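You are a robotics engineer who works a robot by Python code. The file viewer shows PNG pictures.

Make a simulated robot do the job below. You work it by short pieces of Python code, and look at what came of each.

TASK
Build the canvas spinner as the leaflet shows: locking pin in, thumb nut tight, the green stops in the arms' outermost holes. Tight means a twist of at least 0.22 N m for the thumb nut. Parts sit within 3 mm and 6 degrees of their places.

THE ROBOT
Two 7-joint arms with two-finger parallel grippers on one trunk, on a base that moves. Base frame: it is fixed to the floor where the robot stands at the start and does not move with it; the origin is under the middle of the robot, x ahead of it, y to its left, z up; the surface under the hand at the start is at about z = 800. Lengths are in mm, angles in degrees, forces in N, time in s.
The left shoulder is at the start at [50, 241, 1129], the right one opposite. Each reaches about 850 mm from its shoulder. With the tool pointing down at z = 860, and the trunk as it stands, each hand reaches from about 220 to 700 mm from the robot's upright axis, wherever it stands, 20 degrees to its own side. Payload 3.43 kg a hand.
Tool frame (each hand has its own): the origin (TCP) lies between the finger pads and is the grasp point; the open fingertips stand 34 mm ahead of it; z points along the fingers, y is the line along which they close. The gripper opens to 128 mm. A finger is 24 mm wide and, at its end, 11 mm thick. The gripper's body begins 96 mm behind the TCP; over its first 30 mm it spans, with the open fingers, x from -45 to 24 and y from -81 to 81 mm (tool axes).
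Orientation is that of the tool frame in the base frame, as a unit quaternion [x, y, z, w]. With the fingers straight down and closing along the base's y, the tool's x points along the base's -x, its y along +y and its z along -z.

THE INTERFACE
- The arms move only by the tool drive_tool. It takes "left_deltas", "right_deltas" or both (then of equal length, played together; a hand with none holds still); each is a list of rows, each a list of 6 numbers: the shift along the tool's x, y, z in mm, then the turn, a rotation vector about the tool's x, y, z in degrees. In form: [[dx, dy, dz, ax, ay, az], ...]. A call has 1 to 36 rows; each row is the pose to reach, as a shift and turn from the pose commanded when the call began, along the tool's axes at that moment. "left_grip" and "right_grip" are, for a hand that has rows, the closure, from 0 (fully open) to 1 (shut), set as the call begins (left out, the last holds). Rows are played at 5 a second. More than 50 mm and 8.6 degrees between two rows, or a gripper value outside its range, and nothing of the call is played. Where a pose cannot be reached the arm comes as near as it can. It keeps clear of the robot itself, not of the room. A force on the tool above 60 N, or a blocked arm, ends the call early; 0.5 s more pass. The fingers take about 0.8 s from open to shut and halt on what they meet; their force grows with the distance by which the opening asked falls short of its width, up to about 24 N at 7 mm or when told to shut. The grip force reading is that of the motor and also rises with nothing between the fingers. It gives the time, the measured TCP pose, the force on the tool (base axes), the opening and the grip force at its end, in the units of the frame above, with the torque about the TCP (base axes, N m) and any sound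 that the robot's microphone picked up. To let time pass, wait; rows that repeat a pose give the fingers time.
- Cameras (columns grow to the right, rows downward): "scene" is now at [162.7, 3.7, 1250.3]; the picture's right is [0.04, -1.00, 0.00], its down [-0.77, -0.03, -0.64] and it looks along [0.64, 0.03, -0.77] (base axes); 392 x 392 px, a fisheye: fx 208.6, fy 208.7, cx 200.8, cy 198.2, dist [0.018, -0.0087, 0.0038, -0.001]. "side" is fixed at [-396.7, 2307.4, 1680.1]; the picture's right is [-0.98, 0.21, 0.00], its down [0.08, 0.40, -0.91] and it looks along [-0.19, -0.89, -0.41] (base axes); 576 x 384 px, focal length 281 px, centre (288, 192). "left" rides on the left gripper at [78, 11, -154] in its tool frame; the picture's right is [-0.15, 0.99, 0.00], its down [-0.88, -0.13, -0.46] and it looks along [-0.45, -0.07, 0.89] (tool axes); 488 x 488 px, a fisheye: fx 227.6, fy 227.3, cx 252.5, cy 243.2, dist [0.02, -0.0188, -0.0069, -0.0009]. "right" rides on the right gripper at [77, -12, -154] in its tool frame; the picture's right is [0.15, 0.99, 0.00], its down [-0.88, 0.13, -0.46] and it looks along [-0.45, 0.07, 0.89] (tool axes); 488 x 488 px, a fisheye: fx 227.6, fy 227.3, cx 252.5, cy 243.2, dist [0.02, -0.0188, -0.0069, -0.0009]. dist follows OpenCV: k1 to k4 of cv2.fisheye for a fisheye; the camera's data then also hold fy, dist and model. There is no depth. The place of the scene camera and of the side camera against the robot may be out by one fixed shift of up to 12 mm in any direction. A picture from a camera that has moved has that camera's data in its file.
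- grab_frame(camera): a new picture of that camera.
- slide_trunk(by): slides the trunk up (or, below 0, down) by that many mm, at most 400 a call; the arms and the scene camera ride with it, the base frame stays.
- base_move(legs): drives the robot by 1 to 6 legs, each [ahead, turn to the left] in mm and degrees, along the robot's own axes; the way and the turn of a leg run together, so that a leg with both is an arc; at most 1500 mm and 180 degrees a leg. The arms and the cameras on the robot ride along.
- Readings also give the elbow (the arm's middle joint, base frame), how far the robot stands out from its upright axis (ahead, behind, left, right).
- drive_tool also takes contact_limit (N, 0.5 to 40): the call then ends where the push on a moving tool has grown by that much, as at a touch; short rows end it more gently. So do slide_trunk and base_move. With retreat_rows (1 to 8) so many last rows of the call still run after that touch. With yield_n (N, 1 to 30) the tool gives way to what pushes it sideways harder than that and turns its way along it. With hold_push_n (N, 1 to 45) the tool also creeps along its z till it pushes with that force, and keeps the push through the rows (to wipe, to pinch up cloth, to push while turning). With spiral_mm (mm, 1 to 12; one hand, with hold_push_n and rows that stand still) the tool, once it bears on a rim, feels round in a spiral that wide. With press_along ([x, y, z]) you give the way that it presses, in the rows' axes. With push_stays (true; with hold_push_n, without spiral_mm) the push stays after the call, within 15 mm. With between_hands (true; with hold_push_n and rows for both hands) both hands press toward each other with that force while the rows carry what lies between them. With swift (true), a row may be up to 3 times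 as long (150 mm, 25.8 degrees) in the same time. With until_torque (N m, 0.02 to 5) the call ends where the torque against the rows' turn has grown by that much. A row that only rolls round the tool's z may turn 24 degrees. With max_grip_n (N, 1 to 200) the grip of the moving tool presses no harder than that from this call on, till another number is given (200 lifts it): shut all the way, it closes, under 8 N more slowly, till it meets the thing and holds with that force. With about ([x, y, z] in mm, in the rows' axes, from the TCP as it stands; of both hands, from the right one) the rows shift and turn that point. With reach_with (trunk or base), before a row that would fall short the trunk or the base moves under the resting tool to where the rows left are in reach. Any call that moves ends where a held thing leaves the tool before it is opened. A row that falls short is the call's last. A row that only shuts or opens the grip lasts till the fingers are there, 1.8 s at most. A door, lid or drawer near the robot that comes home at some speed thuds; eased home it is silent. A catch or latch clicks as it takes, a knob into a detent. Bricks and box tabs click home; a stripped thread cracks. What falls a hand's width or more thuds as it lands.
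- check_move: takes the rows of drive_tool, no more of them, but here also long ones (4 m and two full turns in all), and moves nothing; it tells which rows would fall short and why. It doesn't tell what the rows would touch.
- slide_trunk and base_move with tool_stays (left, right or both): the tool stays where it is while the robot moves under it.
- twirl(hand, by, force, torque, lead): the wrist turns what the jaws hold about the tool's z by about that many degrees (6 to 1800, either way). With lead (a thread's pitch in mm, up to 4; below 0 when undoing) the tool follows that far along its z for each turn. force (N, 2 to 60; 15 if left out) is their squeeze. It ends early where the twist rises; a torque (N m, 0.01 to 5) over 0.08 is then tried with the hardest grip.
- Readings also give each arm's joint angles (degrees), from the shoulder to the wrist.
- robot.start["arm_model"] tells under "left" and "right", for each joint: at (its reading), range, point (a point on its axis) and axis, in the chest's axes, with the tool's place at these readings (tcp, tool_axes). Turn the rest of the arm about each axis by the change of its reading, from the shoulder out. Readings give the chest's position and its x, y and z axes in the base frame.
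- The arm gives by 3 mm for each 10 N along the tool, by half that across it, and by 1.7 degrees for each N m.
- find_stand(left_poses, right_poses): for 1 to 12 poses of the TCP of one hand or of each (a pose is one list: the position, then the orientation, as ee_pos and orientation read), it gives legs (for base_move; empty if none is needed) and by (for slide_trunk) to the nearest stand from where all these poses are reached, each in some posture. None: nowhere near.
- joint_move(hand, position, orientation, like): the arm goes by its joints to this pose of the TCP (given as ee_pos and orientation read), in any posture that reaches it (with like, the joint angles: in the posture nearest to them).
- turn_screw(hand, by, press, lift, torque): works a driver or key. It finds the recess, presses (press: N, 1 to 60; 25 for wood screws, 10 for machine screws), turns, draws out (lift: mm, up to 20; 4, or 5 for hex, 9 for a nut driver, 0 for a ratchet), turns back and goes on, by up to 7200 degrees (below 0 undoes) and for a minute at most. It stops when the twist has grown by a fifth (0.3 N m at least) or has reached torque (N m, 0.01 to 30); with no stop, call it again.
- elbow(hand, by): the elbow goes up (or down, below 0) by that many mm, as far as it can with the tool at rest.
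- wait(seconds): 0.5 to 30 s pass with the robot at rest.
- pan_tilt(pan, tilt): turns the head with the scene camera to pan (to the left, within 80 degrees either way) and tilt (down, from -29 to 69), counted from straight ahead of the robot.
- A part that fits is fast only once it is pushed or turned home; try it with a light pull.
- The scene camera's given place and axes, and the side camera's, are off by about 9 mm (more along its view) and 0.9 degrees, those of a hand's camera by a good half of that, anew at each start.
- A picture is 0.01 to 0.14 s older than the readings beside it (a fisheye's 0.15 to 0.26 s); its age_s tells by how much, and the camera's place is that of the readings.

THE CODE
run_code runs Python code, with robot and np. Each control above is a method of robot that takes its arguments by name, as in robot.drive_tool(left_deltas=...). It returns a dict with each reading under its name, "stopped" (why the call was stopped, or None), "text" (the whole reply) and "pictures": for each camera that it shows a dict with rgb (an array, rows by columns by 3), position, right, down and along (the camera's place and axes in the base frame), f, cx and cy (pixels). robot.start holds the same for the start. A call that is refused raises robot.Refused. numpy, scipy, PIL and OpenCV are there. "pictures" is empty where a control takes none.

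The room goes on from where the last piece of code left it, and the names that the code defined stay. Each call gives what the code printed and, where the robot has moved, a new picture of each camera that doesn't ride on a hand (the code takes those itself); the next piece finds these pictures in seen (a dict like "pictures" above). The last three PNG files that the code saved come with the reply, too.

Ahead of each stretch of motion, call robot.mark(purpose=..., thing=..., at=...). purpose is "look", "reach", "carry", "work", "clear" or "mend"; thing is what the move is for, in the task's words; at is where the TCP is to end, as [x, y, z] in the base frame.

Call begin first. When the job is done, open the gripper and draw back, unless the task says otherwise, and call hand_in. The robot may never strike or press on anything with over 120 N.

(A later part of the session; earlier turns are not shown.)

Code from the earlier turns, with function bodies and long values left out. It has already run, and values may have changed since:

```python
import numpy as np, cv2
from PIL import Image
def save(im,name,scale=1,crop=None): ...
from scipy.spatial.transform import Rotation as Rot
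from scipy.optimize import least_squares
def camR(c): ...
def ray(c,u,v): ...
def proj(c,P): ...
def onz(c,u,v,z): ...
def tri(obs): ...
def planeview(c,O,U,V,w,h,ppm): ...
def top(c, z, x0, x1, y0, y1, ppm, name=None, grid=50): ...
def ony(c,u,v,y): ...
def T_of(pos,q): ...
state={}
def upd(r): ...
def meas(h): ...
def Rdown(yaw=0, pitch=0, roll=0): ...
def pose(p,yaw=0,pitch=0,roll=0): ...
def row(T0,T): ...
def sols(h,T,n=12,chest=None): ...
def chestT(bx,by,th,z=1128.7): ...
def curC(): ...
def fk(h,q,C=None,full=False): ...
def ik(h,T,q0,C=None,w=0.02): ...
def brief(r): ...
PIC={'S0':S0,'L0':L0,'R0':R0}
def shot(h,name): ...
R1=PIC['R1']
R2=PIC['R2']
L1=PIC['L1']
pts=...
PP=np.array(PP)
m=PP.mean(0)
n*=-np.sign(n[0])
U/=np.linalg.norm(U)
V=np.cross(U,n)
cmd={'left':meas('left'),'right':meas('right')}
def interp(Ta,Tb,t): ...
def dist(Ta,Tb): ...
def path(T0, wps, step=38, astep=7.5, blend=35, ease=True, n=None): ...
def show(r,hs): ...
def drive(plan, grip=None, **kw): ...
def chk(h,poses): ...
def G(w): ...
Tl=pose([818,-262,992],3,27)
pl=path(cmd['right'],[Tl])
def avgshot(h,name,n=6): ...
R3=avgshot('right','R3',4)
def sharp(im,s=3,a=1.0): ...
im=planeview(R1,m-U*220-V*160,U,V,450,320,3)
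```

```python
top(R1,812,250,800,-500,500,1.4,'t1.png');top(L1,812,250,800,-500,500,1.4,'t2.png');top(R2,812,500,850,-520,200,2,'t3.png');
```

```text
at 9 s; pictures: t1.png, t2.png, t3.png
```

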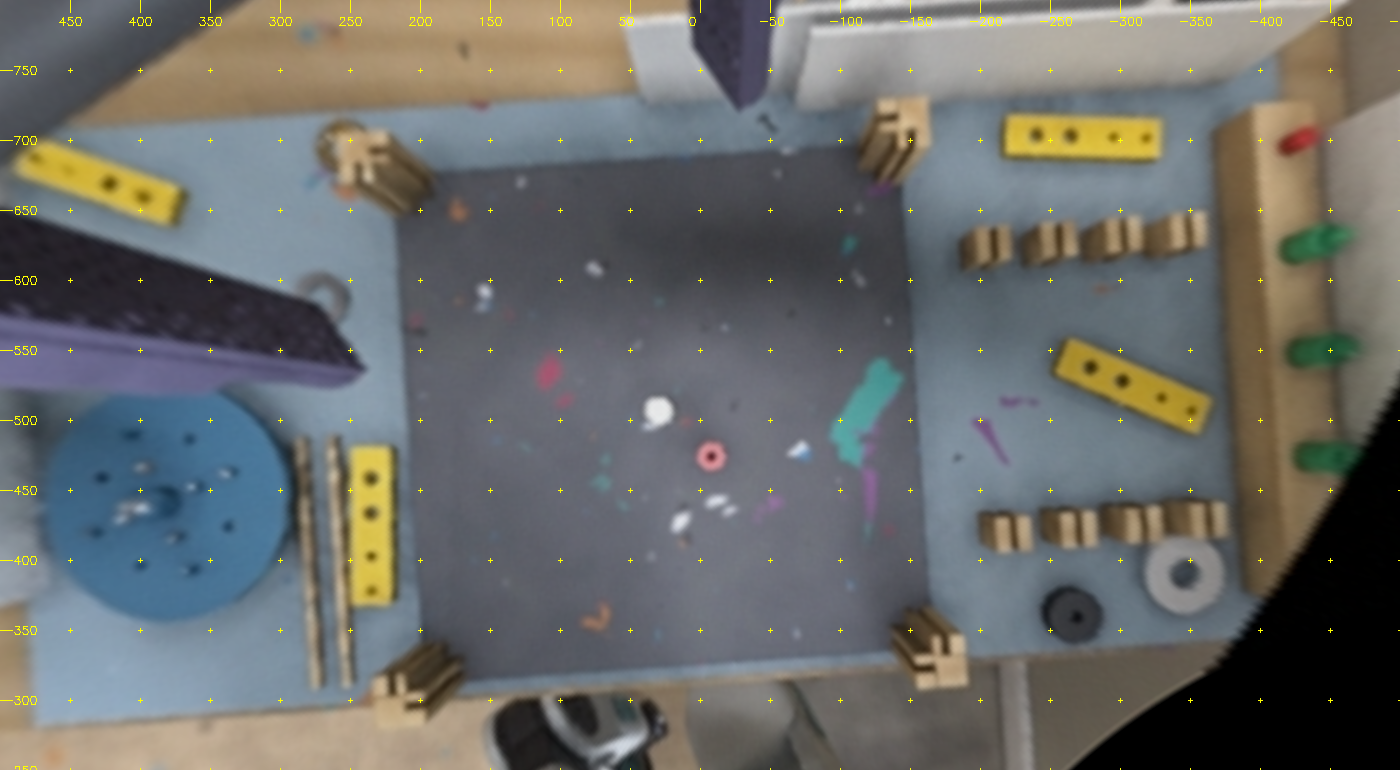

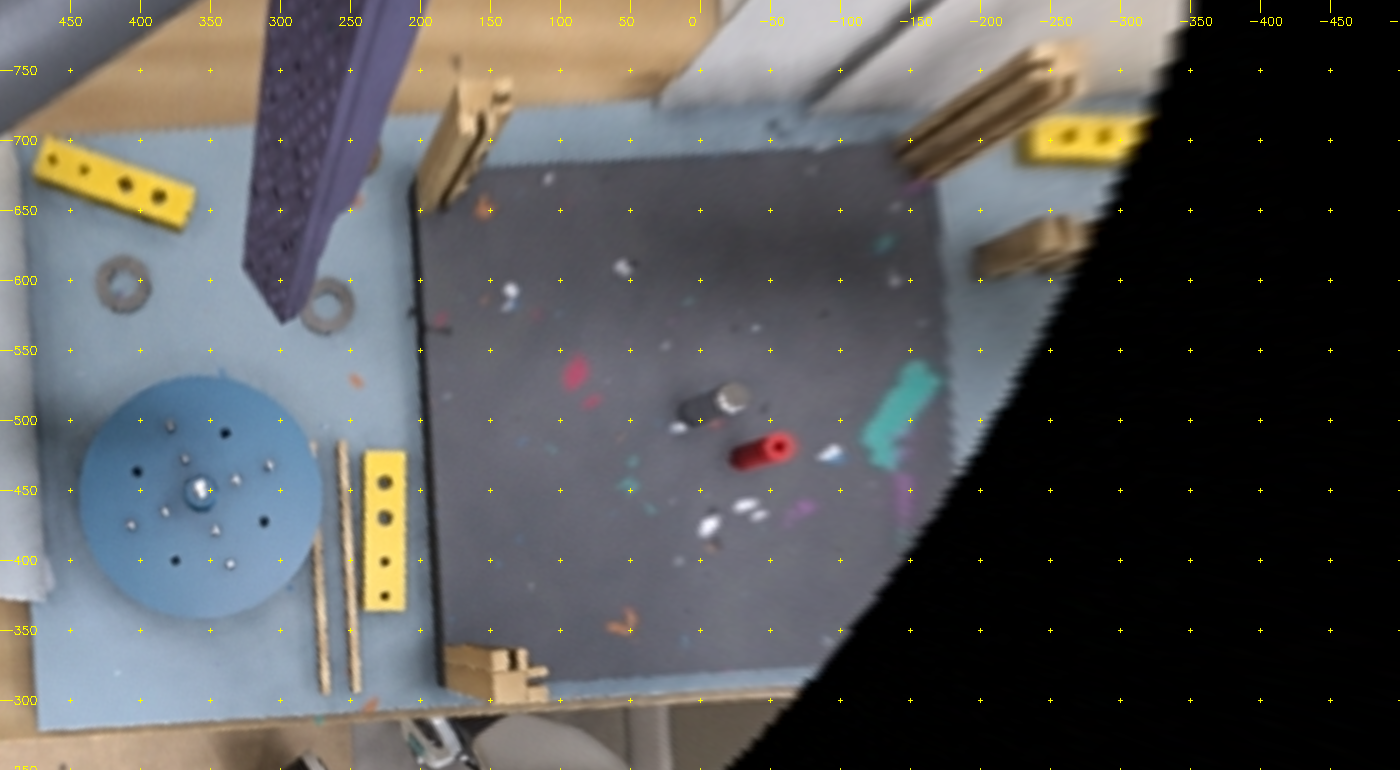

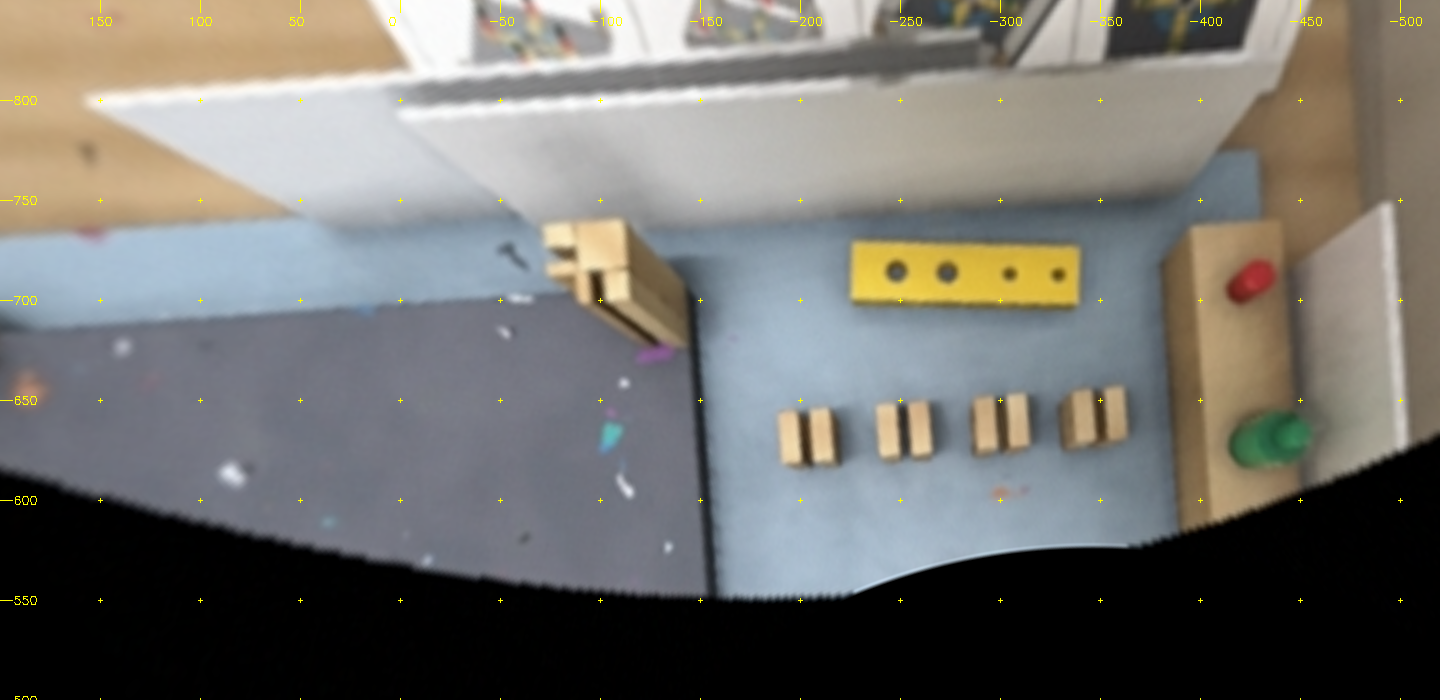

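```python
DEL={'left':np.zeros(6),'right':np.zeros(6),'scene':np.zeros(6)}
PD={}
def cc(p,d=None,pd=None):
    if isinstance(p,str): pd=PD.get(p) if pd is None else pd; p=PIC[p]
    d=DEL[p['cam']] if d is None else d
    if pd is not None: d=d+pd
    R=Rot.from_matrix(camR(p)).as_matrix() if '_R' not in p else p['_R']; p['_R']=R
    c=dict(p);c['position']=p['position']+R@d[:3];R2_=R@cv2.Rodrigues(np.radians(d[3:]))[0]
    c['right'],c['down'],c['along']=R2_.T;return c
def patch(c,P,half,ppm,U=(0,-1,0),V=(-1,0,0)):
    U=np.array(U,float);V=np.array(V,float)
    return planeview(c,np.array(P)-half*U-half*V,U,V,2*half+1/ppm,2*half+1/ppm,ppm).astype(np.float32)
def feat(a,ppm):
    g=np.log(a+12);g=cv2.GaussianBlur(g,(0,0),0.8*ppm);return g-cv2.GaussianBlur(g,(0,0),7*ppm)
def track(cr,c,P,half=12,search=28,ppm=2,U=(0,-1,0),V=(-1,0,0)):
    A=feat(patch(cr,P,half+12,ppm,U,V),ppm)[12*ppm:-12*ppm,12*ppm:-12*ppm];B=feat(patch(c,P,half+search+12,ppm,U,V),ppm)[12*ppm:-12*ppm,12*ppm:-12*ppm]
    M=cv2.matchTemplate(B,A,cv2.TM_CCOEFF_NORMED);j,i=np.unravel_index(M.argmax(),M.shape)
    if not(0<i<M.shape[1]-1 and 0<j<M.shape[0]-1): return None,0,None
    di=0.5*(M[j,i-1]-M[j,i+1])/(M[j,i-1]-2*M[j,i]+M[j,i+1]);dj=0.5*(M[j-1,i]-M[j+1,i])/(M[j-1,i]-2*M[j,i]+M[j+1,i])
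    off=np.array(U)*((i+di)/ppm-search)+np.array(V)*((j+dj)/ppm-search)
    return proj(c,np.array(P)+off),M[j,i],off
FE={}  # name: dict(P,group,ref,half)
for n_,(x,y) in enumerate([(589,154),(609,75),(650,172),(670,127),(534,108),(428,13),(440,-15),(479,-71),(360,73),(626,-107),(601,-113),(572,-134),(456,70),(347,-69),(514,96),(440,-50),(651,-113),(530,-128),(487,-105),(566,-18),(553,44)]):
    FE['p%d'%n_]=dict(P=np.array([x,y,812.]),g='plate',ref='R1',half=12)
for n_,(x,y,ref) in enumerate([(474,-184,'R1'),(712,-48,'R1'),(528,246,'L1'),(594,-287,'R1'),(488,-207,'R1'),(513,-226,'R1'),(295,236,'L1')]):
    c=cc(ref);u=proj(c,[x,y,812]);FE['m%d'%n_]=dict(P=onz(c,*u,800),g='mat',ref=ref,half=12)
for n_,(x,y,ref) in enumerate([(704,-240,'R1'),(703,-264,'R1'),(702,-297,'R1'),(701,-318,'R1'),(538,-279,'R1'),(528,-302,'R1'),(516,-329,'R1'),(507,-351,'R1'),(455,225,'L1'),(430,225,'L1'),(399,225,'L1'),(375,225,'L1'),(660,386,'L1'),(668,410,'L1'),(679,440,'L1'),(686,462,'L1')]):
    c=cc(ref);u=proj(c,[x,y,812]);FE['a%d'%n_]=dict(P=onz(c,*u,808),g='arm',ref=ref,half=8)
OBS={}
for k,f in FE.items():
    cr=cc(f['ref']);OBS[(k,f['ref'])]=proj(cr,f['P']);s_=k+':'
    if f['g']=='arm': continue
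    for pn in['L0','L1','R0','R1','R2','R3','S0','S1']:
        if pn==f['ref']: continue
        c=cc(pn);u=proj(c,f['P'])
        if np.hypot(u[0]-c['cx'],u[1]-c['cy'])>(232 if c['cam']!='scene' else 200): continue
        uv,sc,off=track(cr,c,f['P'],f['half'],40 if c['cam']=='scene' else 28)
        if sc>0.75: OBS[(k,pn)]=uv;s_+=' %s(%.2f %.0f,%.0f)'%(pn,sc,off[0],off[1])
    print(s_)
```

```text
p0: L0(0.96 0,-9) L1(0.99 1,-19) R0(0.96 7,7) S0(0.97 9,-35) S1(0.99 22,-34)
p1: L0(0.98 -0,-11) L1(0.99 1,-20) R0(0.94 5,6) S0(0.96 9,-35) S1(0.97 24,-36)
p2: L0(0.98 1,-9) L1(0.95 2,-19) R0(0.90 8,8) S0(0.93 7,-36) S1(0.92 23,-34)
p3: L0(0.96 1,-10) L1(0.97 2,-20) R2(0.98 7,11) S0(0.84 8,-36) S1(0.89 24,-35)
p4: L0(0.96 -1,-10) L1(0.99 -1,-19) R0(0.95 6,5) S0(0.96 9,-34) S1(0.99 20,-34)
p5: L0(0.98 -4,-11) L1(0.99 -3,-20) R0(0.99 5,3) S0(1.00 8,-34) S1(1.00 18,-36)
p6: L0(0.97 -4,-11) L1(0.99 -3,-21) R0(0.99 5,3) S0(0.98 8,-34) S1(0.99 18,-37)
p7: L0(0.98 -3,-13) L1(0.98 -2,-23) R0(0.98 5,2) S0(0.98 9,-36)
p8: L0(0.96 -4,-9) L1(0.98 -4,-19) R0(0.97 5,4) S0(0.99 8,-33) S1(0.98 16,-33)
p9: L1(0.90 1,-25) R0(0.95 7,1) R2(0.96 7,1) S0(0.91 12,-39)
p10: L1(0.93 -0,-25) R0(0.98 6,1) R2(0.93 6,1) S0(0.94 11,-39)
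p11: L0(0.92 -2,-15) L1(0.81 -2,-24) S0(0.85 12,-38)
p12: L0(0.93 -3,-10) L1(0.98 -2,-20) R0(0.96 5,4) S0(0.97 8,-34) S1(0.97 18,-35)
p13: L0(0.92 -6,-12) R0(0.95 4,2) S1(0.83 15,-38)
p14: L0(0.94 -1,-10) L1(0.98 -0,-19) R0(0.85 6,5) S0(0.87 8,-34) S1(0.97 20,-35)
p15: L0(0.97 -4,-12) L1(0.96 -3,-22) R0(0.98 5,2) S0(0.97 8,-35) S1(0.97 18,-39)
p16: L1(0.94 2,-26) R0(0.94 7,1) R2(0.90 8,1)
p17: L0(0.98 -3,-15) R0(0.97 5,1) S0(0.95 10,-39)
p18: L0(0.99 -4,-14) R0(0.78 3,1) S0(0.95 9,-37)
p19: L0(0.94 -2,-13) L1(0.96 -0,-22) S0(0.91 8,-36) S1(0.94 22,-39)
p20: L0(0.89 -1,-11) L1(0.97 -0,-20) R0(0.86 7,4) S1(0.94 22,-36)
m0: L0(0.97 -6,-14) R0(0.98 2,-3)
m1: L0(0.89 1,-12) R0(0.82 8,-0) R2(0.92 10,-1) R3(0.83 5,-0)
m2: L0(0.99 1,5) R0(0.87 7,17) S0(0.94 4,-24) S1(0.95 17,-18)
m3: L0(0.85 -3,-18) R0(0.88 3,-5) R2(0.88 8,-9)
m4: L0(0.99 -6,-15) R0(0.99 2,-4)
m5: L0(0.99 -5,-16) R0(0.98 2,-4)
m6: L0(0.84 0,5) S1(0.79 16,-18)
at 9 s; pictures: none, as the robot has not moved
```

```python
ZG={'plate':812.,'mat':800.,'arm':808.}
def BA(verbose=True,sp=0.4,sa=0.06):
    keys=[k for k in FE if sum(1 for (a,b) in OBS if a==k)>=2]
    ob=[(k,p,uv) for (k,p),uv in OBS.items() if k in keys]
    pics=sorted(set(p for _,p,_ in ob));cams=list(DEL);gs=sorted(set(FE[k]['g'] for k in keys if FE[k]['g']))
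    x0=np.r_[np.concatenate([DEL[c] for c in cams]),np.concatenate([PD.get(p,np.zeros(6)) for p in pics]),[ZG[g] for g in gs],np.concatenate([FE[k]['P'] for k in keys])]
    n1=6*len(cams);n2=n1+6*len(pics);n3=n2+len(gs)
    idx={p:[i for i,o in enumerate(ob) if o[1]==p] for p in pics}
    ki={p:np.array([keys.index(ob[i][0]) for i in idx[p]]) for p in pics};uv={p:np.array([ob[i][2] for i in idx[p]]) for p in pics}
    gi=[(i,gs.index(FE[k]['g'])) for i,k in enumerate(keys) if FE[k]['g']];gi=np.array(gi)
    def f(x,det=False):
        D=x[:n1].reshape(-1,6);Q=x[n1:n2].reshape(-1,6);Z=x[n2:n3];P=x[n3:].reshape(-1,3);r=[];dd={}
        for j,p in enumerate(pics):
            c=cc(PIC[p],D[cams.index(PIC[p]['cam'])],Q[j]);e=proj(c,P[ki[p]])-uv[p];r.append(e.ravel()/0.25);dd[p]=e
        if det: return dd
        for j,c in enumerate(cams): r.append(D[j]/(np.array([10,10,10,.7,.7,.7]) if c=='scene' else np.array([3.5,3.5,3.5,.4,.4,.4])))
        for j,p in enumerate(pics): r.append(Q[j]/np.array([sp]*3+[sa]*3)/(2 if PIC[p]['cam']=='scene' else 1))
        r.append((P[gi[:,0],2]-Z[gi[:,1]])/0.1)
        r.append(extra(D,cams,Z,gs))
        return np.concatenate(r)
    s=least_squares(f,x0,loss='soft_l1',f_scale=2.5,x_scale='jac',max_nfev=40);x=s.x
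    cov=np.linalg.pinv(s.jac.T@s.jac);sd_=np.sqrt(np.diag(cov))
    for j,c in enumerate(cams): DEL[c]=x[6*j:6*j+6].copy();print(c,DEL[c],'+-',sd_[6*j:6*j+6])
    for j,p in enumerate(pics): PD[p]=x[n1+6*j:n1+6*j+6].copy()
    for j,g in enumerate(gs): ZG[g]=x[n2+j];print(g,round(ZG[g],2),'+-',round(sd_[n2+j],2))
    for i,k in enumerate(keys): FE[k]['P']=x[n3+3*i:n3+3*i+3].copy()
    dd=f(x,True)
    for p in pics:
        e=np.linalg.norm(dd[p],axis=1)
        if verbose: print(p,len(e),'rms %.2f max %.2f (%s)'%(np.sqrt(np.mean(e**2)),e.max(),keys[ki[p][e.argmax()]]),PD[p])
    return dd
def extra(D,cams,Z,gs): return np.zeros(1)
BA();
```

```text
left [-0.85  1.04 -2.69 -0.03  0.22 -0.28] +- [1.28 1.35 1.78 0.13 0.09 0.11]
right [  3.32   0.53 -10.78   0.37  -0.64  -0.26] +- [1.43 1.38 1.55 0.12 0.09 0.1 ]
scene [-13.04   0.01  -4.11   0.35  -1.34   0.31] +- [1.64 1.92 1.74 0.17 0.17 0.14]
mat 811.05 +- 2.32
plate 829.0 +- 2.3
L0 25 rms 0.10 max 0.23 (p19) [ 0.02  0.01  0.08 -0.01  0.01 -0.01]
L1 20 rms 0.11 max 0.25 (p11) [-0.03 -0.   -0.12  0.01 -0.01  0.  ]
R0 24 rms 0.19 max 0.58 (p18) [ 0.01  0.37  0.29 -0.07 -0.04  0.02]
R1 26 rms 0.11 max 0.24 (p19) [ 0.1  -0.14 -0.33  0.05  0.01 -0.  ]
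R2 6 rms 0.15 max 0.25 (p3) [ 0.08 -0.28 -0.27  0.05  0.05 -0.02]
R3 1 rms 0.18 max 0.18 (m1) [-0.15  0.07  0.21 -0.02 -0.03 -0.  ]
S0 19 rms 0.16 max 0.45 (p11) [-0.16  0.74 -1.01 -0.12 -0.02  0.01]
S1 16 rms 0.10 max 0.17 (m2) [ 0.08 -0.74  0.98  0.13 -0.01 -0.  ]
at 9 s; pictures: none, as the robot has not moved
```

```python
def tool_pts(p,pts): return (p['T'][:3,:3]@np.array(pts,float).T).T+p['T'][:3,3]
def crop(pn,center,half=30,sc=12,marks=(),lines=()):
    p=PIC[pn] if isinstance(pn,str) else pn
    u0,v0=int(round(center[0]))-half,int(round(center[1]))-half
    M=np.array([[1/sc,0,u0],[0,1/sc,v0]],np.float32)
    im=cv2.warpAffine(p['rgb'],M,(2*half*sc,2*half*sc),flags=cv2.INTER_CUBIC|cv2.WARP_INVERSE_MAP).copy()
    f=lambda uv:(int(round((uv[0]-u0)*sc)),int(round((uv[1]-v0)*sc)))
    for uv,col in marks: cv2.drawMarker(im,f(uv),col,cv2.MARKER_CROSS,10,1)
    for L,col in lines:
        for a,b in zip(L[:-1],L[1:]): cv2.line(im,f(a),f(b),col,1,cv2.LINE_AA)
    for u in range((u0//10+1)*10,u0+2*half,10): cv2.putText(im,str(u),((u-u0)*sc-12,20),0,0.4,(255,255,0),1);cv2.line(im,((u-u0)*sc,0),((u-u0)*sc,8),(255,255,0),1)
    for v in range((v0//10+1)*10,v0+2*half,10): cv2.putText(im,str(v),(10,(v-v0)*sc+4),0,0.4,(255,255,0),1);cv2.line(im,(0,(v-v0)*sc),(8,(v-v0)*sc),(255,255,0),1)
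    return im
def seg(a,b,n=10): return np.linspace(a,b,n)
def fingerlines(pn,c,col):
    p=PIC[pn];w=p.get('open',127.8)/2;L=[]
    for s_ in(-1,1):
        for a,b in[((12,w,-30),(12,w,34)),((-12,w,-30),(-12,w,34)),((12,w,34),(-12,w,34)),((12,w,34),(12,w+11,34)),((12,w+11,34),(12,w+11,-10))]:
            L.append((proj(c,tool_pts(p,seg(a,b)*[1,s_,1])),col))
    return L
rows=[]
for pn in['R1','L1']:
    ims=[]
    for s_ in(-1,1):
        ctr=proj(cc(pn),tool_pts(PIC[pn],[[0,s_*66,22]]))[0]
        ims.append(crop(pn,ctr,25,11,lines=fingerlines(pn,cc(pn),(0,255,0))+fingerlines(pn,PIC[pn],(255,0,0))))
    rows.append(np.hstack(ims))
Image.fromarray(np.vstack(rows)).save('f.png')
```

```text
at 9 s; pictures: f.png
```

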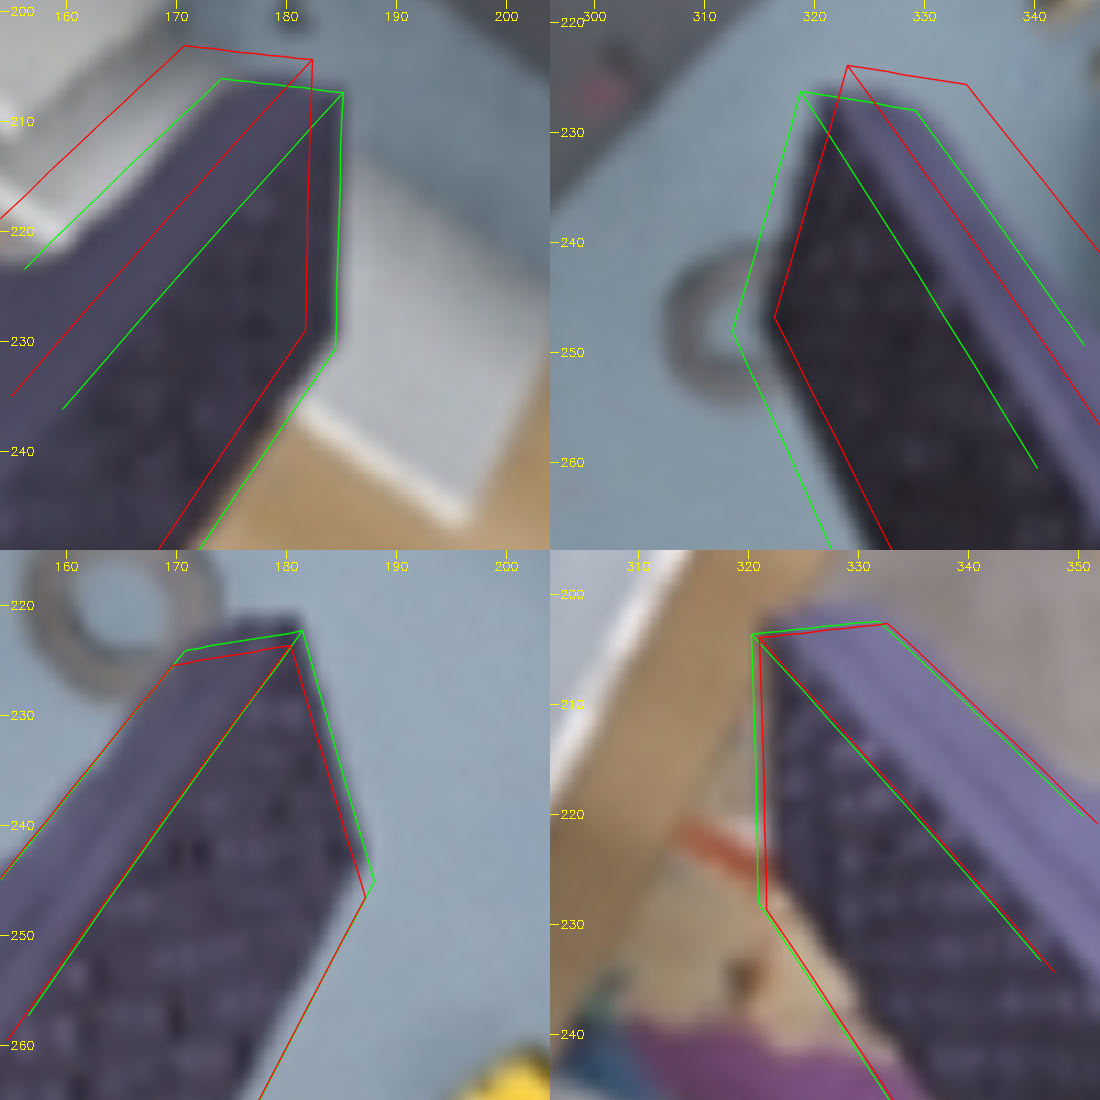

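```python
FT=[('R1',(12,-63.9,34),(185.5,207.5)),('R1',(-12,-63.9,34),(185.2,229)),('R1',(12,63.9,34),(320.7,226.8)),('R1',(-12,63.9,34),(315,247)),
    ('L1',(12,-63.9,34),(181,221)),('L1',(-12,-63.9,34),(187.3,243.5)),('L1',(12,63.9,34),(321.5,202)),('L1',(-12,63.9,34),(322.3,226))]
def extra(D,cams,Z,gs):
    r=[]
    for pn,pt,uv in FT:
        p=PIC[pn];r.append((proj(cc(p,D[cams.index(p['cam'])]),tool_pts(p,[pt]))[0]-uv)/0.7)
    return np.concatenate(r)
# add arm holes and leaflet points
def addobs(pns,keys=None,search=6,thr=0.8,verbose=True):
    for pn in pns:
        c=cc(pn);s_=pn+':'
        for k in (keys or FE):
            f=FE[k]
            if pn==f['ref'] or f.get('dead'): continue
            u=proj(c,f['P'])
            if np.hypot(u[0]-c['cx'],u[1]-c['cy'])>(232 if c['cam']!='scene' else 200): continue
            cr=cc(f['ref']);U,V=f.get('UV',((0,-1,0),(-1,0,0)))
            # point on the reference ray nearest to the estimate
            d=ray(cr,*OBS[(k,f['ref'])]);P=cr['position']+d*((f['P']-cr['position'])@d)
            uv,sc,off=track(cr,c,P,f['half'],search,2,U,V)
            if sc>thr: OBS[(k,pn)]=uv;s_+=' %s(%.2f %.1f,%.1f)'%(k,sc,off[0],off[1])
        if verbose: print(s_)
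for k,f in FE.items():
    if f['g']=='arm': f['P']=onz(cc(f['ref']),*OBS[(k,f['ref'])],ZG['mat']+8)
addobs(['L0','L1','R0','R1','R2','R3','S0','S1'],[k for k in FE if k[0]=='a'],7)
ZG['arm']=ZG['mat']+8
BA();print(extra(np.array(list(DEL.values())),list(DEL),0,0)*.7)
```

```text
L0: a2(0.94 -1.0,-1.7) a3(0.98 -0.4,-0.9) a4(0.95 -0.4,-0.7) a5(0.93 -0.4,-0.4) a6(0.97 -0.2,-1.0) a7(0.98 -0.3,-1.6) a8(0.89 0.2,1.6) a9(0.87 -0.0,2.3) a10(0.96 -0.3,1.7) a11(0.97 -0.3,1.3) a12(0.96 -0.7,1.8) a13(0.93 -1.1,1.6) a14(0.98 -0.4,1.1) a15(0.96 -0.0,1.8)
L1:
R0: a0(0.92 0.1,1.4) a1(0.94 0.4,1.3) a2(0.97 0.6,0.3) a3(0.97 0.9,0.0) a4(0.93 1.0,1.2) a5(0.92 1.6,1.3) a6(0.94 1.3,0.3) a7(0.95 0.8,-0.1) a10(0.86 0.0,2.9) a11(0.87 -0.0,2.9) a12(0.88 -1.3,3.4) a13(0.90 -0.9,3.3)
R1: a8(0.90 -1.4,1.7) a9(0.89 -1.0,2.3) a10(0.96 -0.5,1.2) a11(0.94 -0.9,1.0) a12(0.96 -2.3,0.9) a13(0.94 -1.7,0.8) a14(0.86 -1.8,0.1) a15(0.82 -1.3,-0.1)
R2: a0(0.82 0.4,0.7) a2(0.86 -0.0,0.2) a3(0.86 0.2,-0.5)
R3:
S0: a0(0.84 -0.2,0.6) a1(0.87 -0.6,-0.2) a2(0.91 -0.6,0.0) a3(0.93 0.7,0.1) a4(0.89 1.4,0.7) a5(0.88 0.5,0.4) a6(0.95 0.9,-0.7) a7(0.95 0.9,-0.5) a8(0.81 1.0,1.7) a10(0.93 1.3,1.7) a11(0.88 1.5,1.5) a12(0.93 0.6,1.1) a13(0.90 0.5,0.8) a14(0.83 0.4,0.4)
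S1: a8(0.89 1.3,1.9) a9(0.81 1.8,2.7) a10(0.97 0.4,1.3) a11(0.98 1.4,0.6) a12(0.86 0.9,2.6) a13(0.90 0.4,1.8) a14(0.91 0.0,1.3) a15(0.93 1.3,2.3)
left [-1.09  2.16 -0.72 -0.03  0.19 -0.3 ] +- [0.4  0.5  0.76 0.1  0.07 0.07]
right [ 2.35  0.02 -9.45  0.25 -0.72 -0.23] +- [0.45 0.51 0.72 0.09 0.07 0.07]
scene [-12.83   0.55  -2.41   0.4   -1.25   0.25] +- [1.03 1.2  1.13 0.13 0.12 0.1 ]
arm 819.27 +- 1.0
mat 809.35 +- 1.0
plate 827.31 +- 0.97
L0 39 rms 0.13 max 0.33 (a2) [ 0.18 -0.07 -0.01 -0.02  0.03 -0.01]
L1 28 rms 0.14 max 0.32 (a9) [-0.16 -0.14 -0.11  0.04 -0.02  0.  ]
R0 36 rms 0.19 max 0.65 (p18) [ 0.2   0.38  0.35 -0.06 -0.01  0.05]
R1 42 rms 0.13 max 0.25 (a8) [-0.05 -0.07 -0.91  0.05 -0.   -0.02]
R2 9 rms 0.17 max 0.27 (p3) [ 0.11 -0.54 -0.12  0.06  0.05 -0.03]
R3 1 rms 0.26 max 0.26 (m1) [-0.23  0.09  0.31 -0.03 -0.05 -0.01]
S0 33 rms 0.15 max 0.49 (p11) [-0.2   0.73 -1.49 -0.08 -0.06  0.02]
S1 24 rms 0.14 max 0.37 (a9) [ 0.13 -0.73  1.46  0.1   0.03 -0.01]
[ 0.5  -0.64  0.14  1.3  -0.04 -0.96 -0.68  0.85  0.11 -0.17  0.35  0.33 -0.16 -0.03 -0.39  0.61]
at 9 s; pictures: none, as the robot has not moved
```

```python
for k in FE:
    if k[0]=='a': print(k,FE[k]['P'])
def tops(pns,z,x0,x1,y0,y1,ppm,name,grid=20,ncol=2,draw=None):
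    ims=[]
    for pn in pns:
        im=top(cc(pn),z,x0,x1,y0,y1,ppm,None,grid)
        if draw: draw(im,cc(pn),lambda P,c=cc(pn):w2t(c,P,z,x1,y1,ppm))
        cv2.putText(im,pn,(im.shape[1]-50,im.shape[0]-8),0,0.6,(255,0,255),2);ims.append(im)
    while len(ims)%ncol: ims.append(np.zeros_like(ims[0]))
    Image.fromarray(np.vstack([np.hstack(ims[i:i+ncol]) for i in range(0,len(ims),ncol)])).save(name)
def w2t(c,P,z,x1,y1,ppm):
    P=np.atleast_2d(np.array(P,float));d=P-c['position'];Q=c['position']+d*((z-c['position'][2])/d[:,2])[:,None]
    return np.c_[(y1-Q[:,1])*ppm,(x1-Q[:,0])*ppm]
tops(['L0','L1','R0','R1','S0','S1'],850,340,540,250,470,2.2,'t1.png',ncol=3)
tops(['L0','L1','R2','R1','S0','S1'],812,550,740,200,440,2,'t2.png',ncol=3)
tops(['L0','L1','R0','R1','S0','S1'],860,440,560,-60,70,3.6,'t3.png',ncol=3)
```

```text
a0 [ 703.69 -251.02  819.27]
a1 [ 702.45 -275.5   819.27]
a2 [ 701.52 -309.67  819.27]
a3 [ 700.95 -331.42  819.26]
a4 [ 535.56 -289.97  819.28]
a5 [ 525.46 -313.37  819.27]
a6 [ 513.28 -341.54  819.27]
a7 [ 504.   -364.28  819.27]
a8 [456.26 227.03 819.28]
a9 [431.69 227.35 819.29]
a10 [400.96 226.54 819.26]
a11 [377.37 226.1  819.27]
a12 [657.06 387.06 819.28]
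a13 [664.86 410.61 819.27]
a14 [675.71 439.98 819.26]
a15 [682.86 462.04 819.27]
at 9 s; pictures: t1.png, t2.png, t3.png
```

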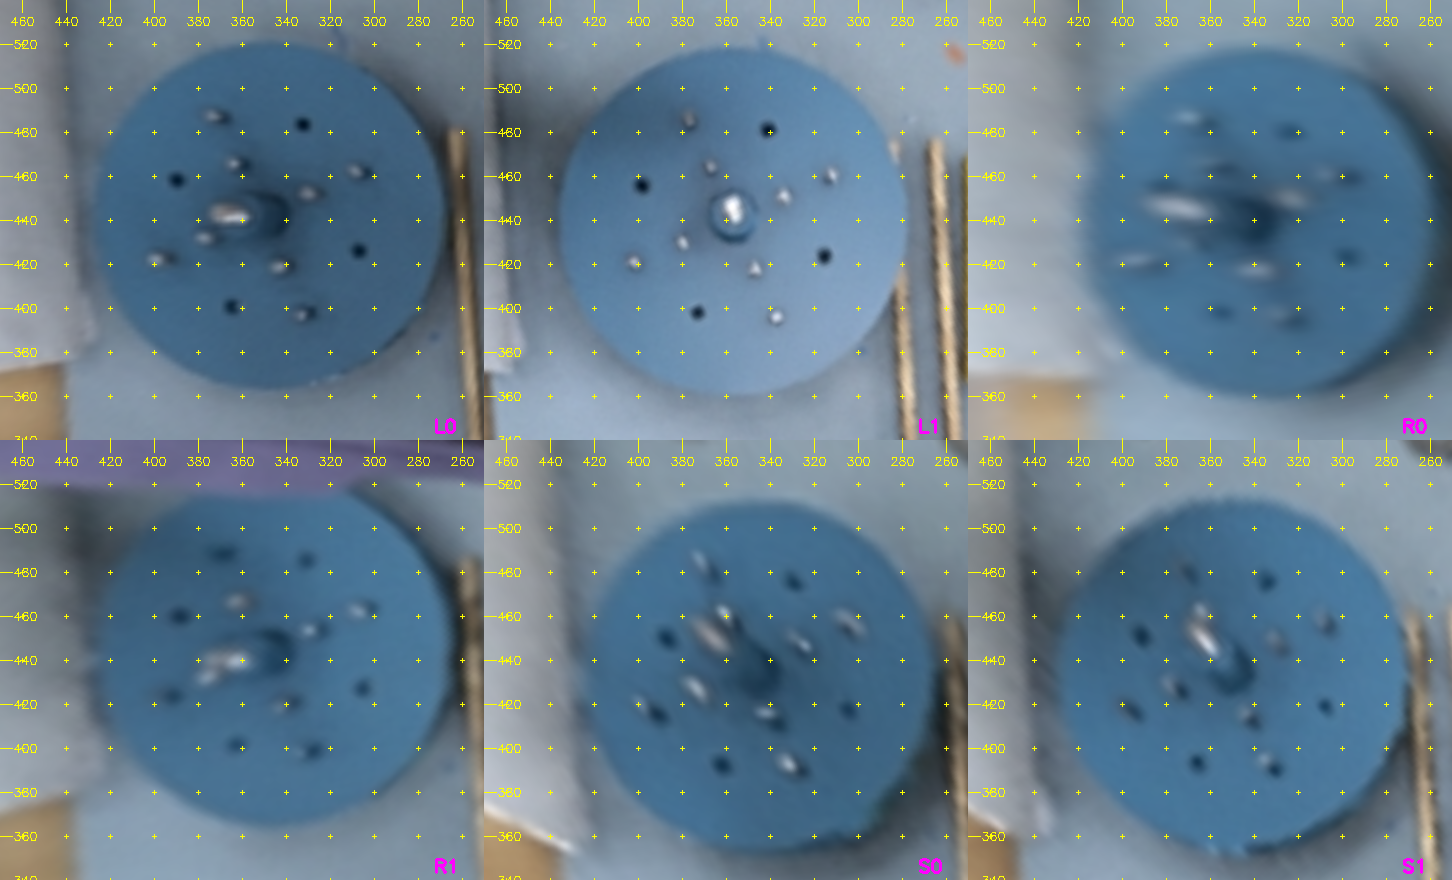

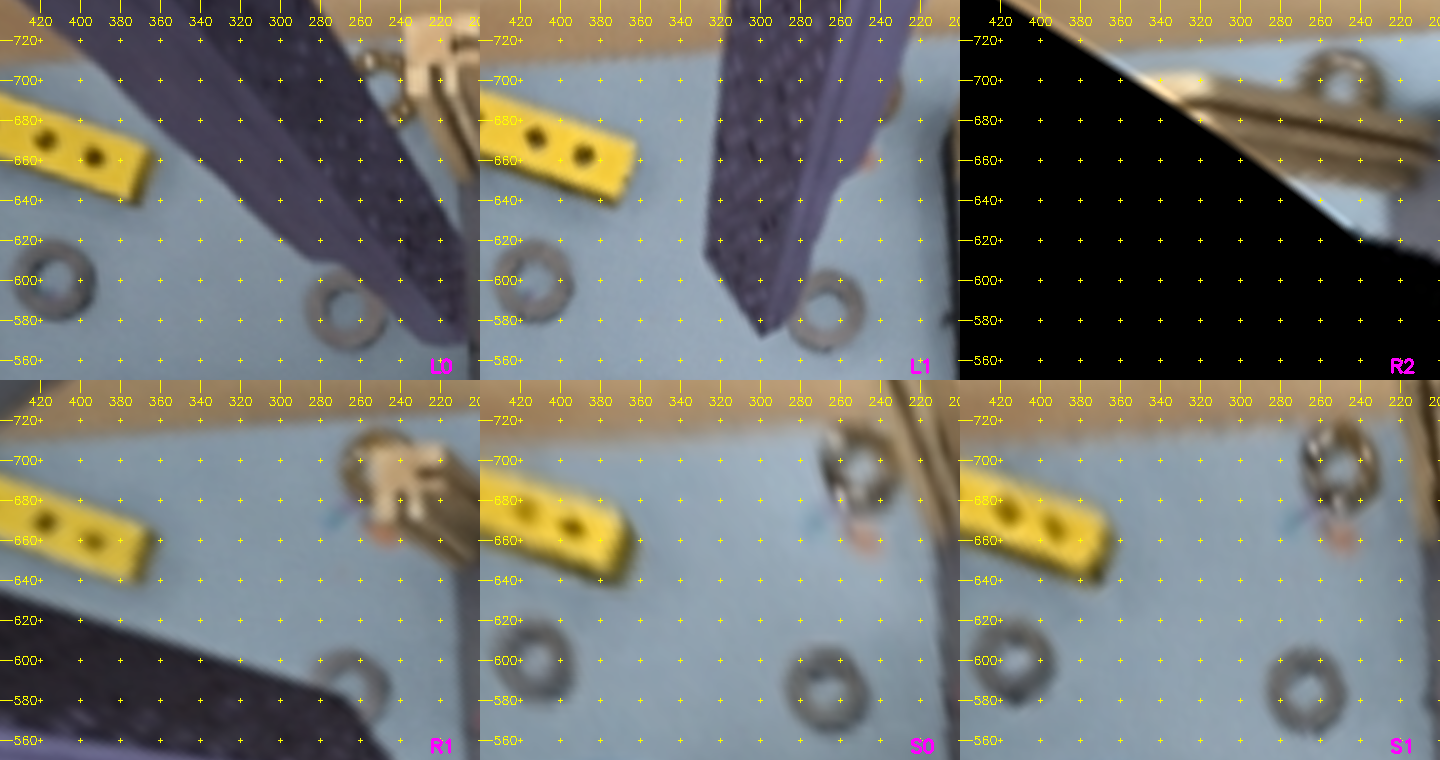

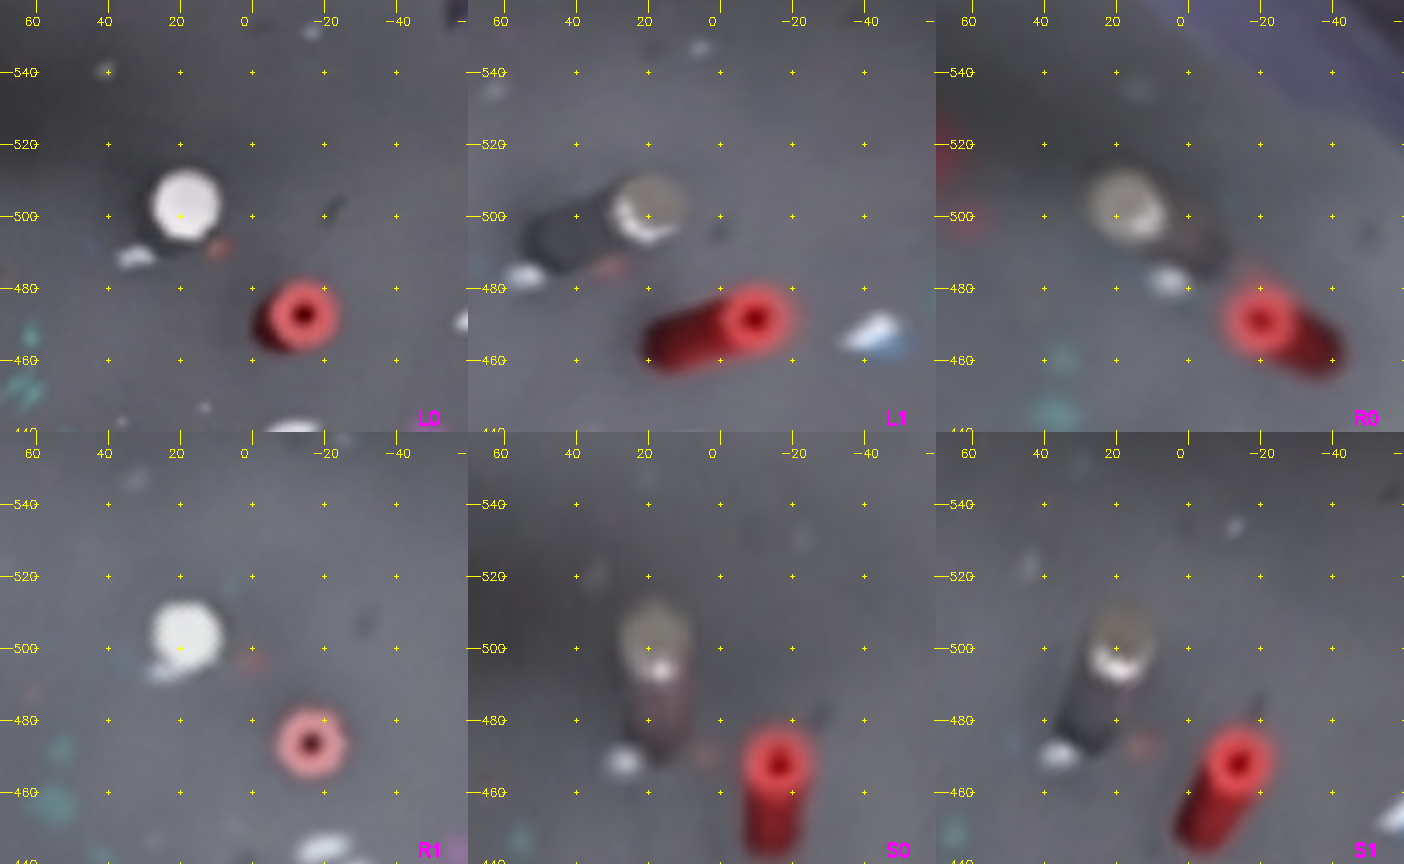

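```python
def trit(z,picks):
    P,res=tri([(cc(pn),*proj(cc(pn),[x,y,z])) for pn,x,y in picks]);return P,res
def addfeat(name,ref,P,half=6,g=None,pns=None,search=5,thr=0.75):
    FE[name]=dict(P=np.array(P,float),g=g,ref=ref,half=half)
    for k in [k for k in OBS if k[0]==name]: del OBS[k]
    OBS[(name,ref)]=proj(cc(ref),P)
    addobs(pns,[name],search,thr,False)
    ob=[(cc(p),*uv) for (k,p),uv in OBS.items() if k==name]
    if len(ob)>1:
        P,res=tri(ob);FE[name]['P']=P;print(name,P,[p for (k,p) in OBS if k==name],res)
print('hole',trit(850,[('L0',483.5,332.5),('L1',481,340.5),('R1',485.5,331),('S0',475.5,329),('S1',476,334.5)]))
print('bush',trit(860,[('L0',472.7,-14.5),('L1',471.4,-9.7),('R0',471.2,-20.3),('R1',473.3,-16.4),('S0',467.5,-16.5),('S1',468,-14)]))
print('spindle',trit(860,[('L0',503,18.2),('L1',502.5,19.5),('R0',502.5,17),('R1',503.7,18.2),('S0',503,18),('S1',502,18.7)]))
print('stud',trit(850,[('L0',442,372),('L1',445,356.5),('R0',447,386),('R1',439,372),('S0',455,370),('S1',454,365)]))
allp=['L0','L1','R0','R1','S0','S1']
for i,(x,y) in enumerate([(481,340.5),(455.5,398),(398,373),(423.5,315.5)]):
    addfeat('h%d'%i,'L1',onz(cc('L1'),*proj(cc('L1'),[x,y,850]),838),7,None,allp)
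```

```text
hole (array([485.27, 340.09, 837.42]), array([0.39, 0.3 , 0.44, 1.18, 0.5 ]))
bush (array([473.22, -16.57, 853.18]), array([0.33, 0.22, 0.41, 0.35, 0.59, 0.35]))
spindle (array([503.37,  18.11, 858.64]), array([0.2 , 0.33, 0.31, 0.41, 0.62, 0.25]))
stud (array([441.29, 355.57, 869.38]), array([1.6 , 1.02, 1.04, 0.11, 1.97, 1.19]))
h0 [485.   339.76 837.06] ['L1', 'L0', 'R0', 'R1', 'S0', 'S1'] [0.25 0.43 0.65 0.29 0.94 0.24]
h1 [458.95 399.17 837.04] ['L1', 'L0', 'R1', 'S0', 'S1'] [0.38 0.33 0.33 0.57 0.32]
h2 [399.7  373.33 837.23] ['L1', 'L0', 'R0', 'R1', 'S0', 'S1'] [0.56 0.83 0.7  0.61 0.37 0.41]
h3 [425.7  313.79 837.47] ['L1', 'L0', 'R0', 'R1', 'S0', 'S1'] [0.41 0.38 0.36 0.59 0.39 0.87]
at 9 s; pictures: none, as the robot has not moved
```

```python
tops(['L0','R0','R1','R2','R3','S0'],850,560,770,-510,-340,2.5,'t1.png',ncol=3)
tops(['L0','R0','R1','S0'],850,350,600,-530,-360,2.1,'t2.png',ncol=4)
tops(['L0','R0','R1','S0'],820,320,450,-420,-240,3.5,'t3.png',ncol=2)
```

```text
at 9 s; pictures: t1.png, t2.png, t3.png
```

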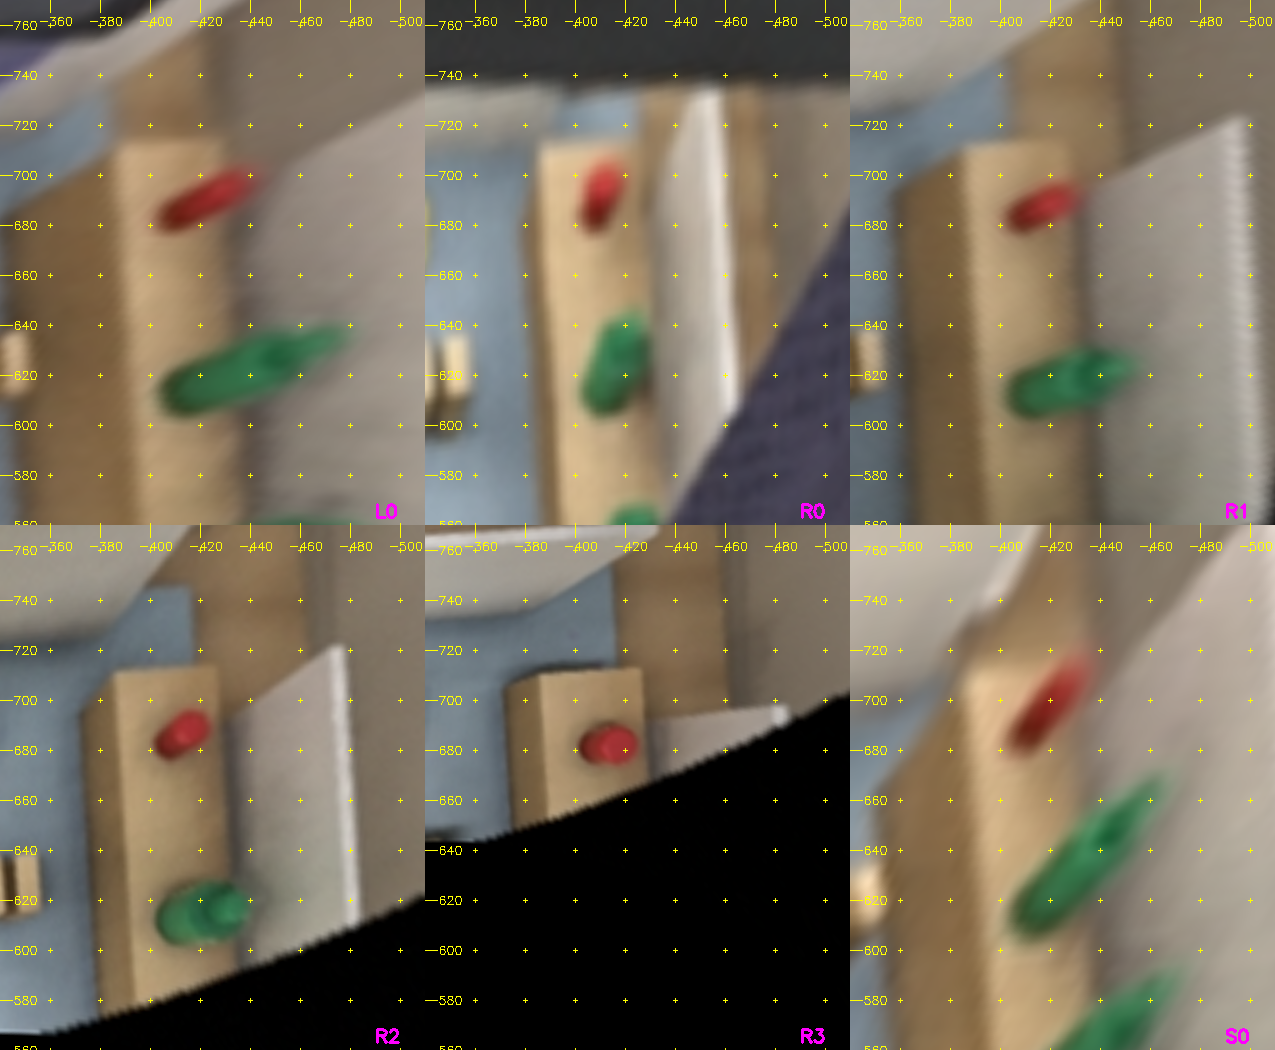

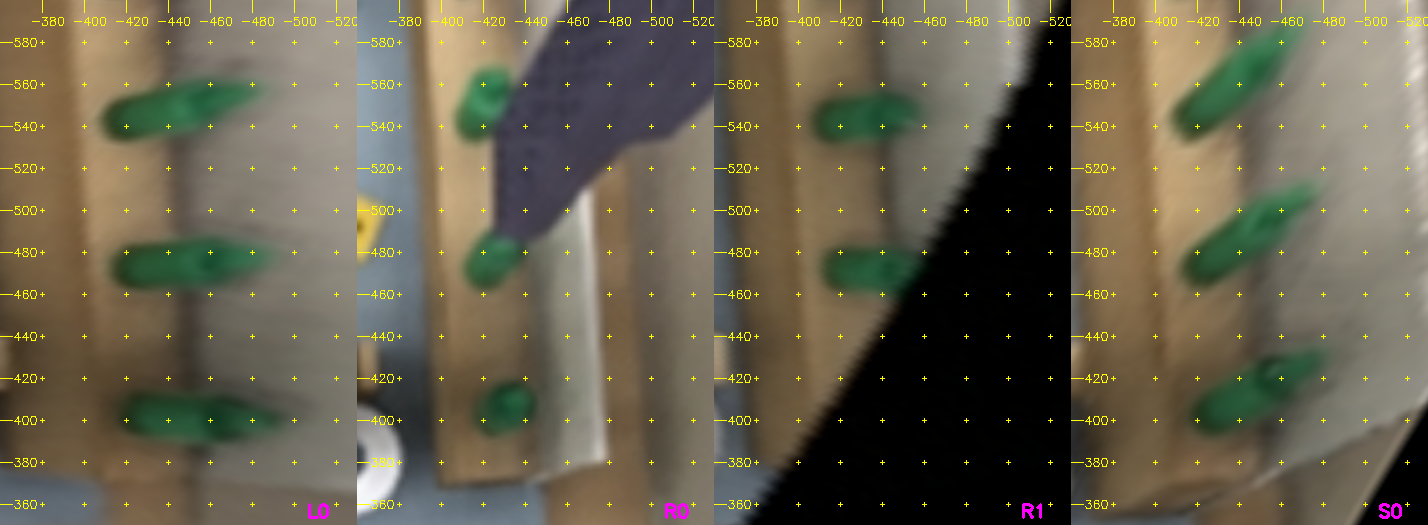

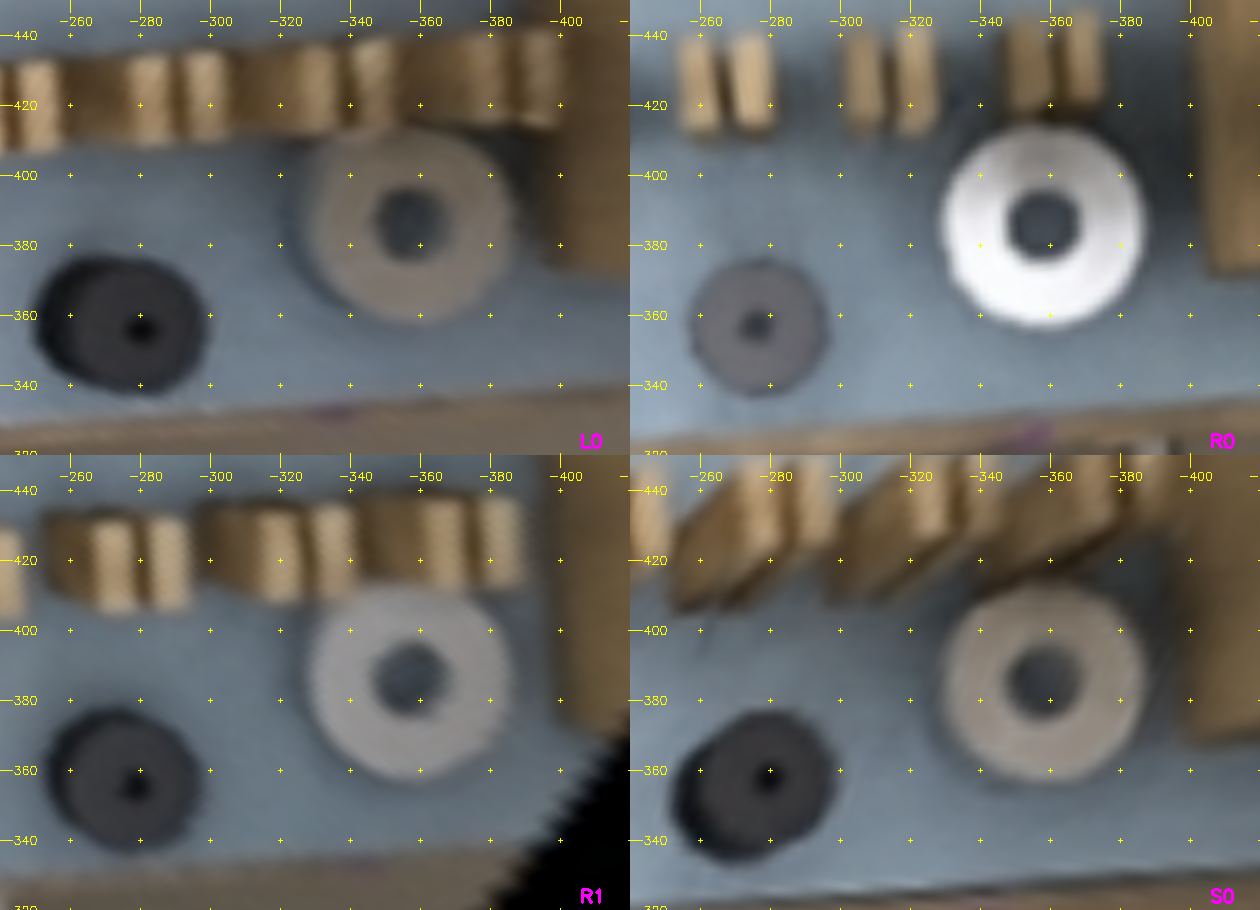

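```python
print('right panel far top',trit(850,[('R1',723,-495),('R2',721.5,-475),('R3',693.5,-482)]))
print('pin top',trit(850,[('L0',698,-438),('R0',698.5,-412.5),('R1',691,-426.5),('R2',689.5,-418),('R3',682,-416.5),('S0',711.5,-429)]))
print('stop top',trit(850,[('L0',634,-472),('R0',638.5,-422),('R1',624,-447),('R2',617,-432.5),('S0',662,-460)]))
print('nut',trit(820,[('L0',355.7,-280.5),('R0',357,-276),('R1',355.5,-278.8),('S0',357.5,-279.5)]))
print('clamp',trit(820,[('L0',385.5,-357.5),('R0',385.5,-358),('R1',385.5,-357.3),('S0',385,-358)]))
tops(['R0','R1','R2','R3'],925,680,800,-470,80,2.6,'t1.png',ncol=1)
tops(['L0','L1','S0','S1','R1'],925,330,730,410,510,2.6,'t2.png',ncol=5)
tops(['L0','R0','R1','R2','S0'],925,330,730,-490,-390,2.6,'t3.png',ncol=5)
```

```text
right panel far top (array([ 688.73, -426.82,  917.93]), array([1.21, 0.97, 0.65]))
pin top (array([ 681.4 , -406.17,  871.91]), array([0.8 , 1.09, 0.89, 0.7 , 1.48, 1.2 ]))
stop top (array([ 611.64, -411.03,  890.09]), array([0.61, 0.78, 1.31, 0.66, 1.11]))
nut (array([ 356.36, -276.62,  824.  ]), array([0.18, 0.57, 0.28, 0.69]))
clamp (array([ 385.39, -358.08,  819.45]), array([0.06, 0.18, 0.34, 0.36]))
at 9 s; pictures: t1.png, t2.png, t3.png
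```

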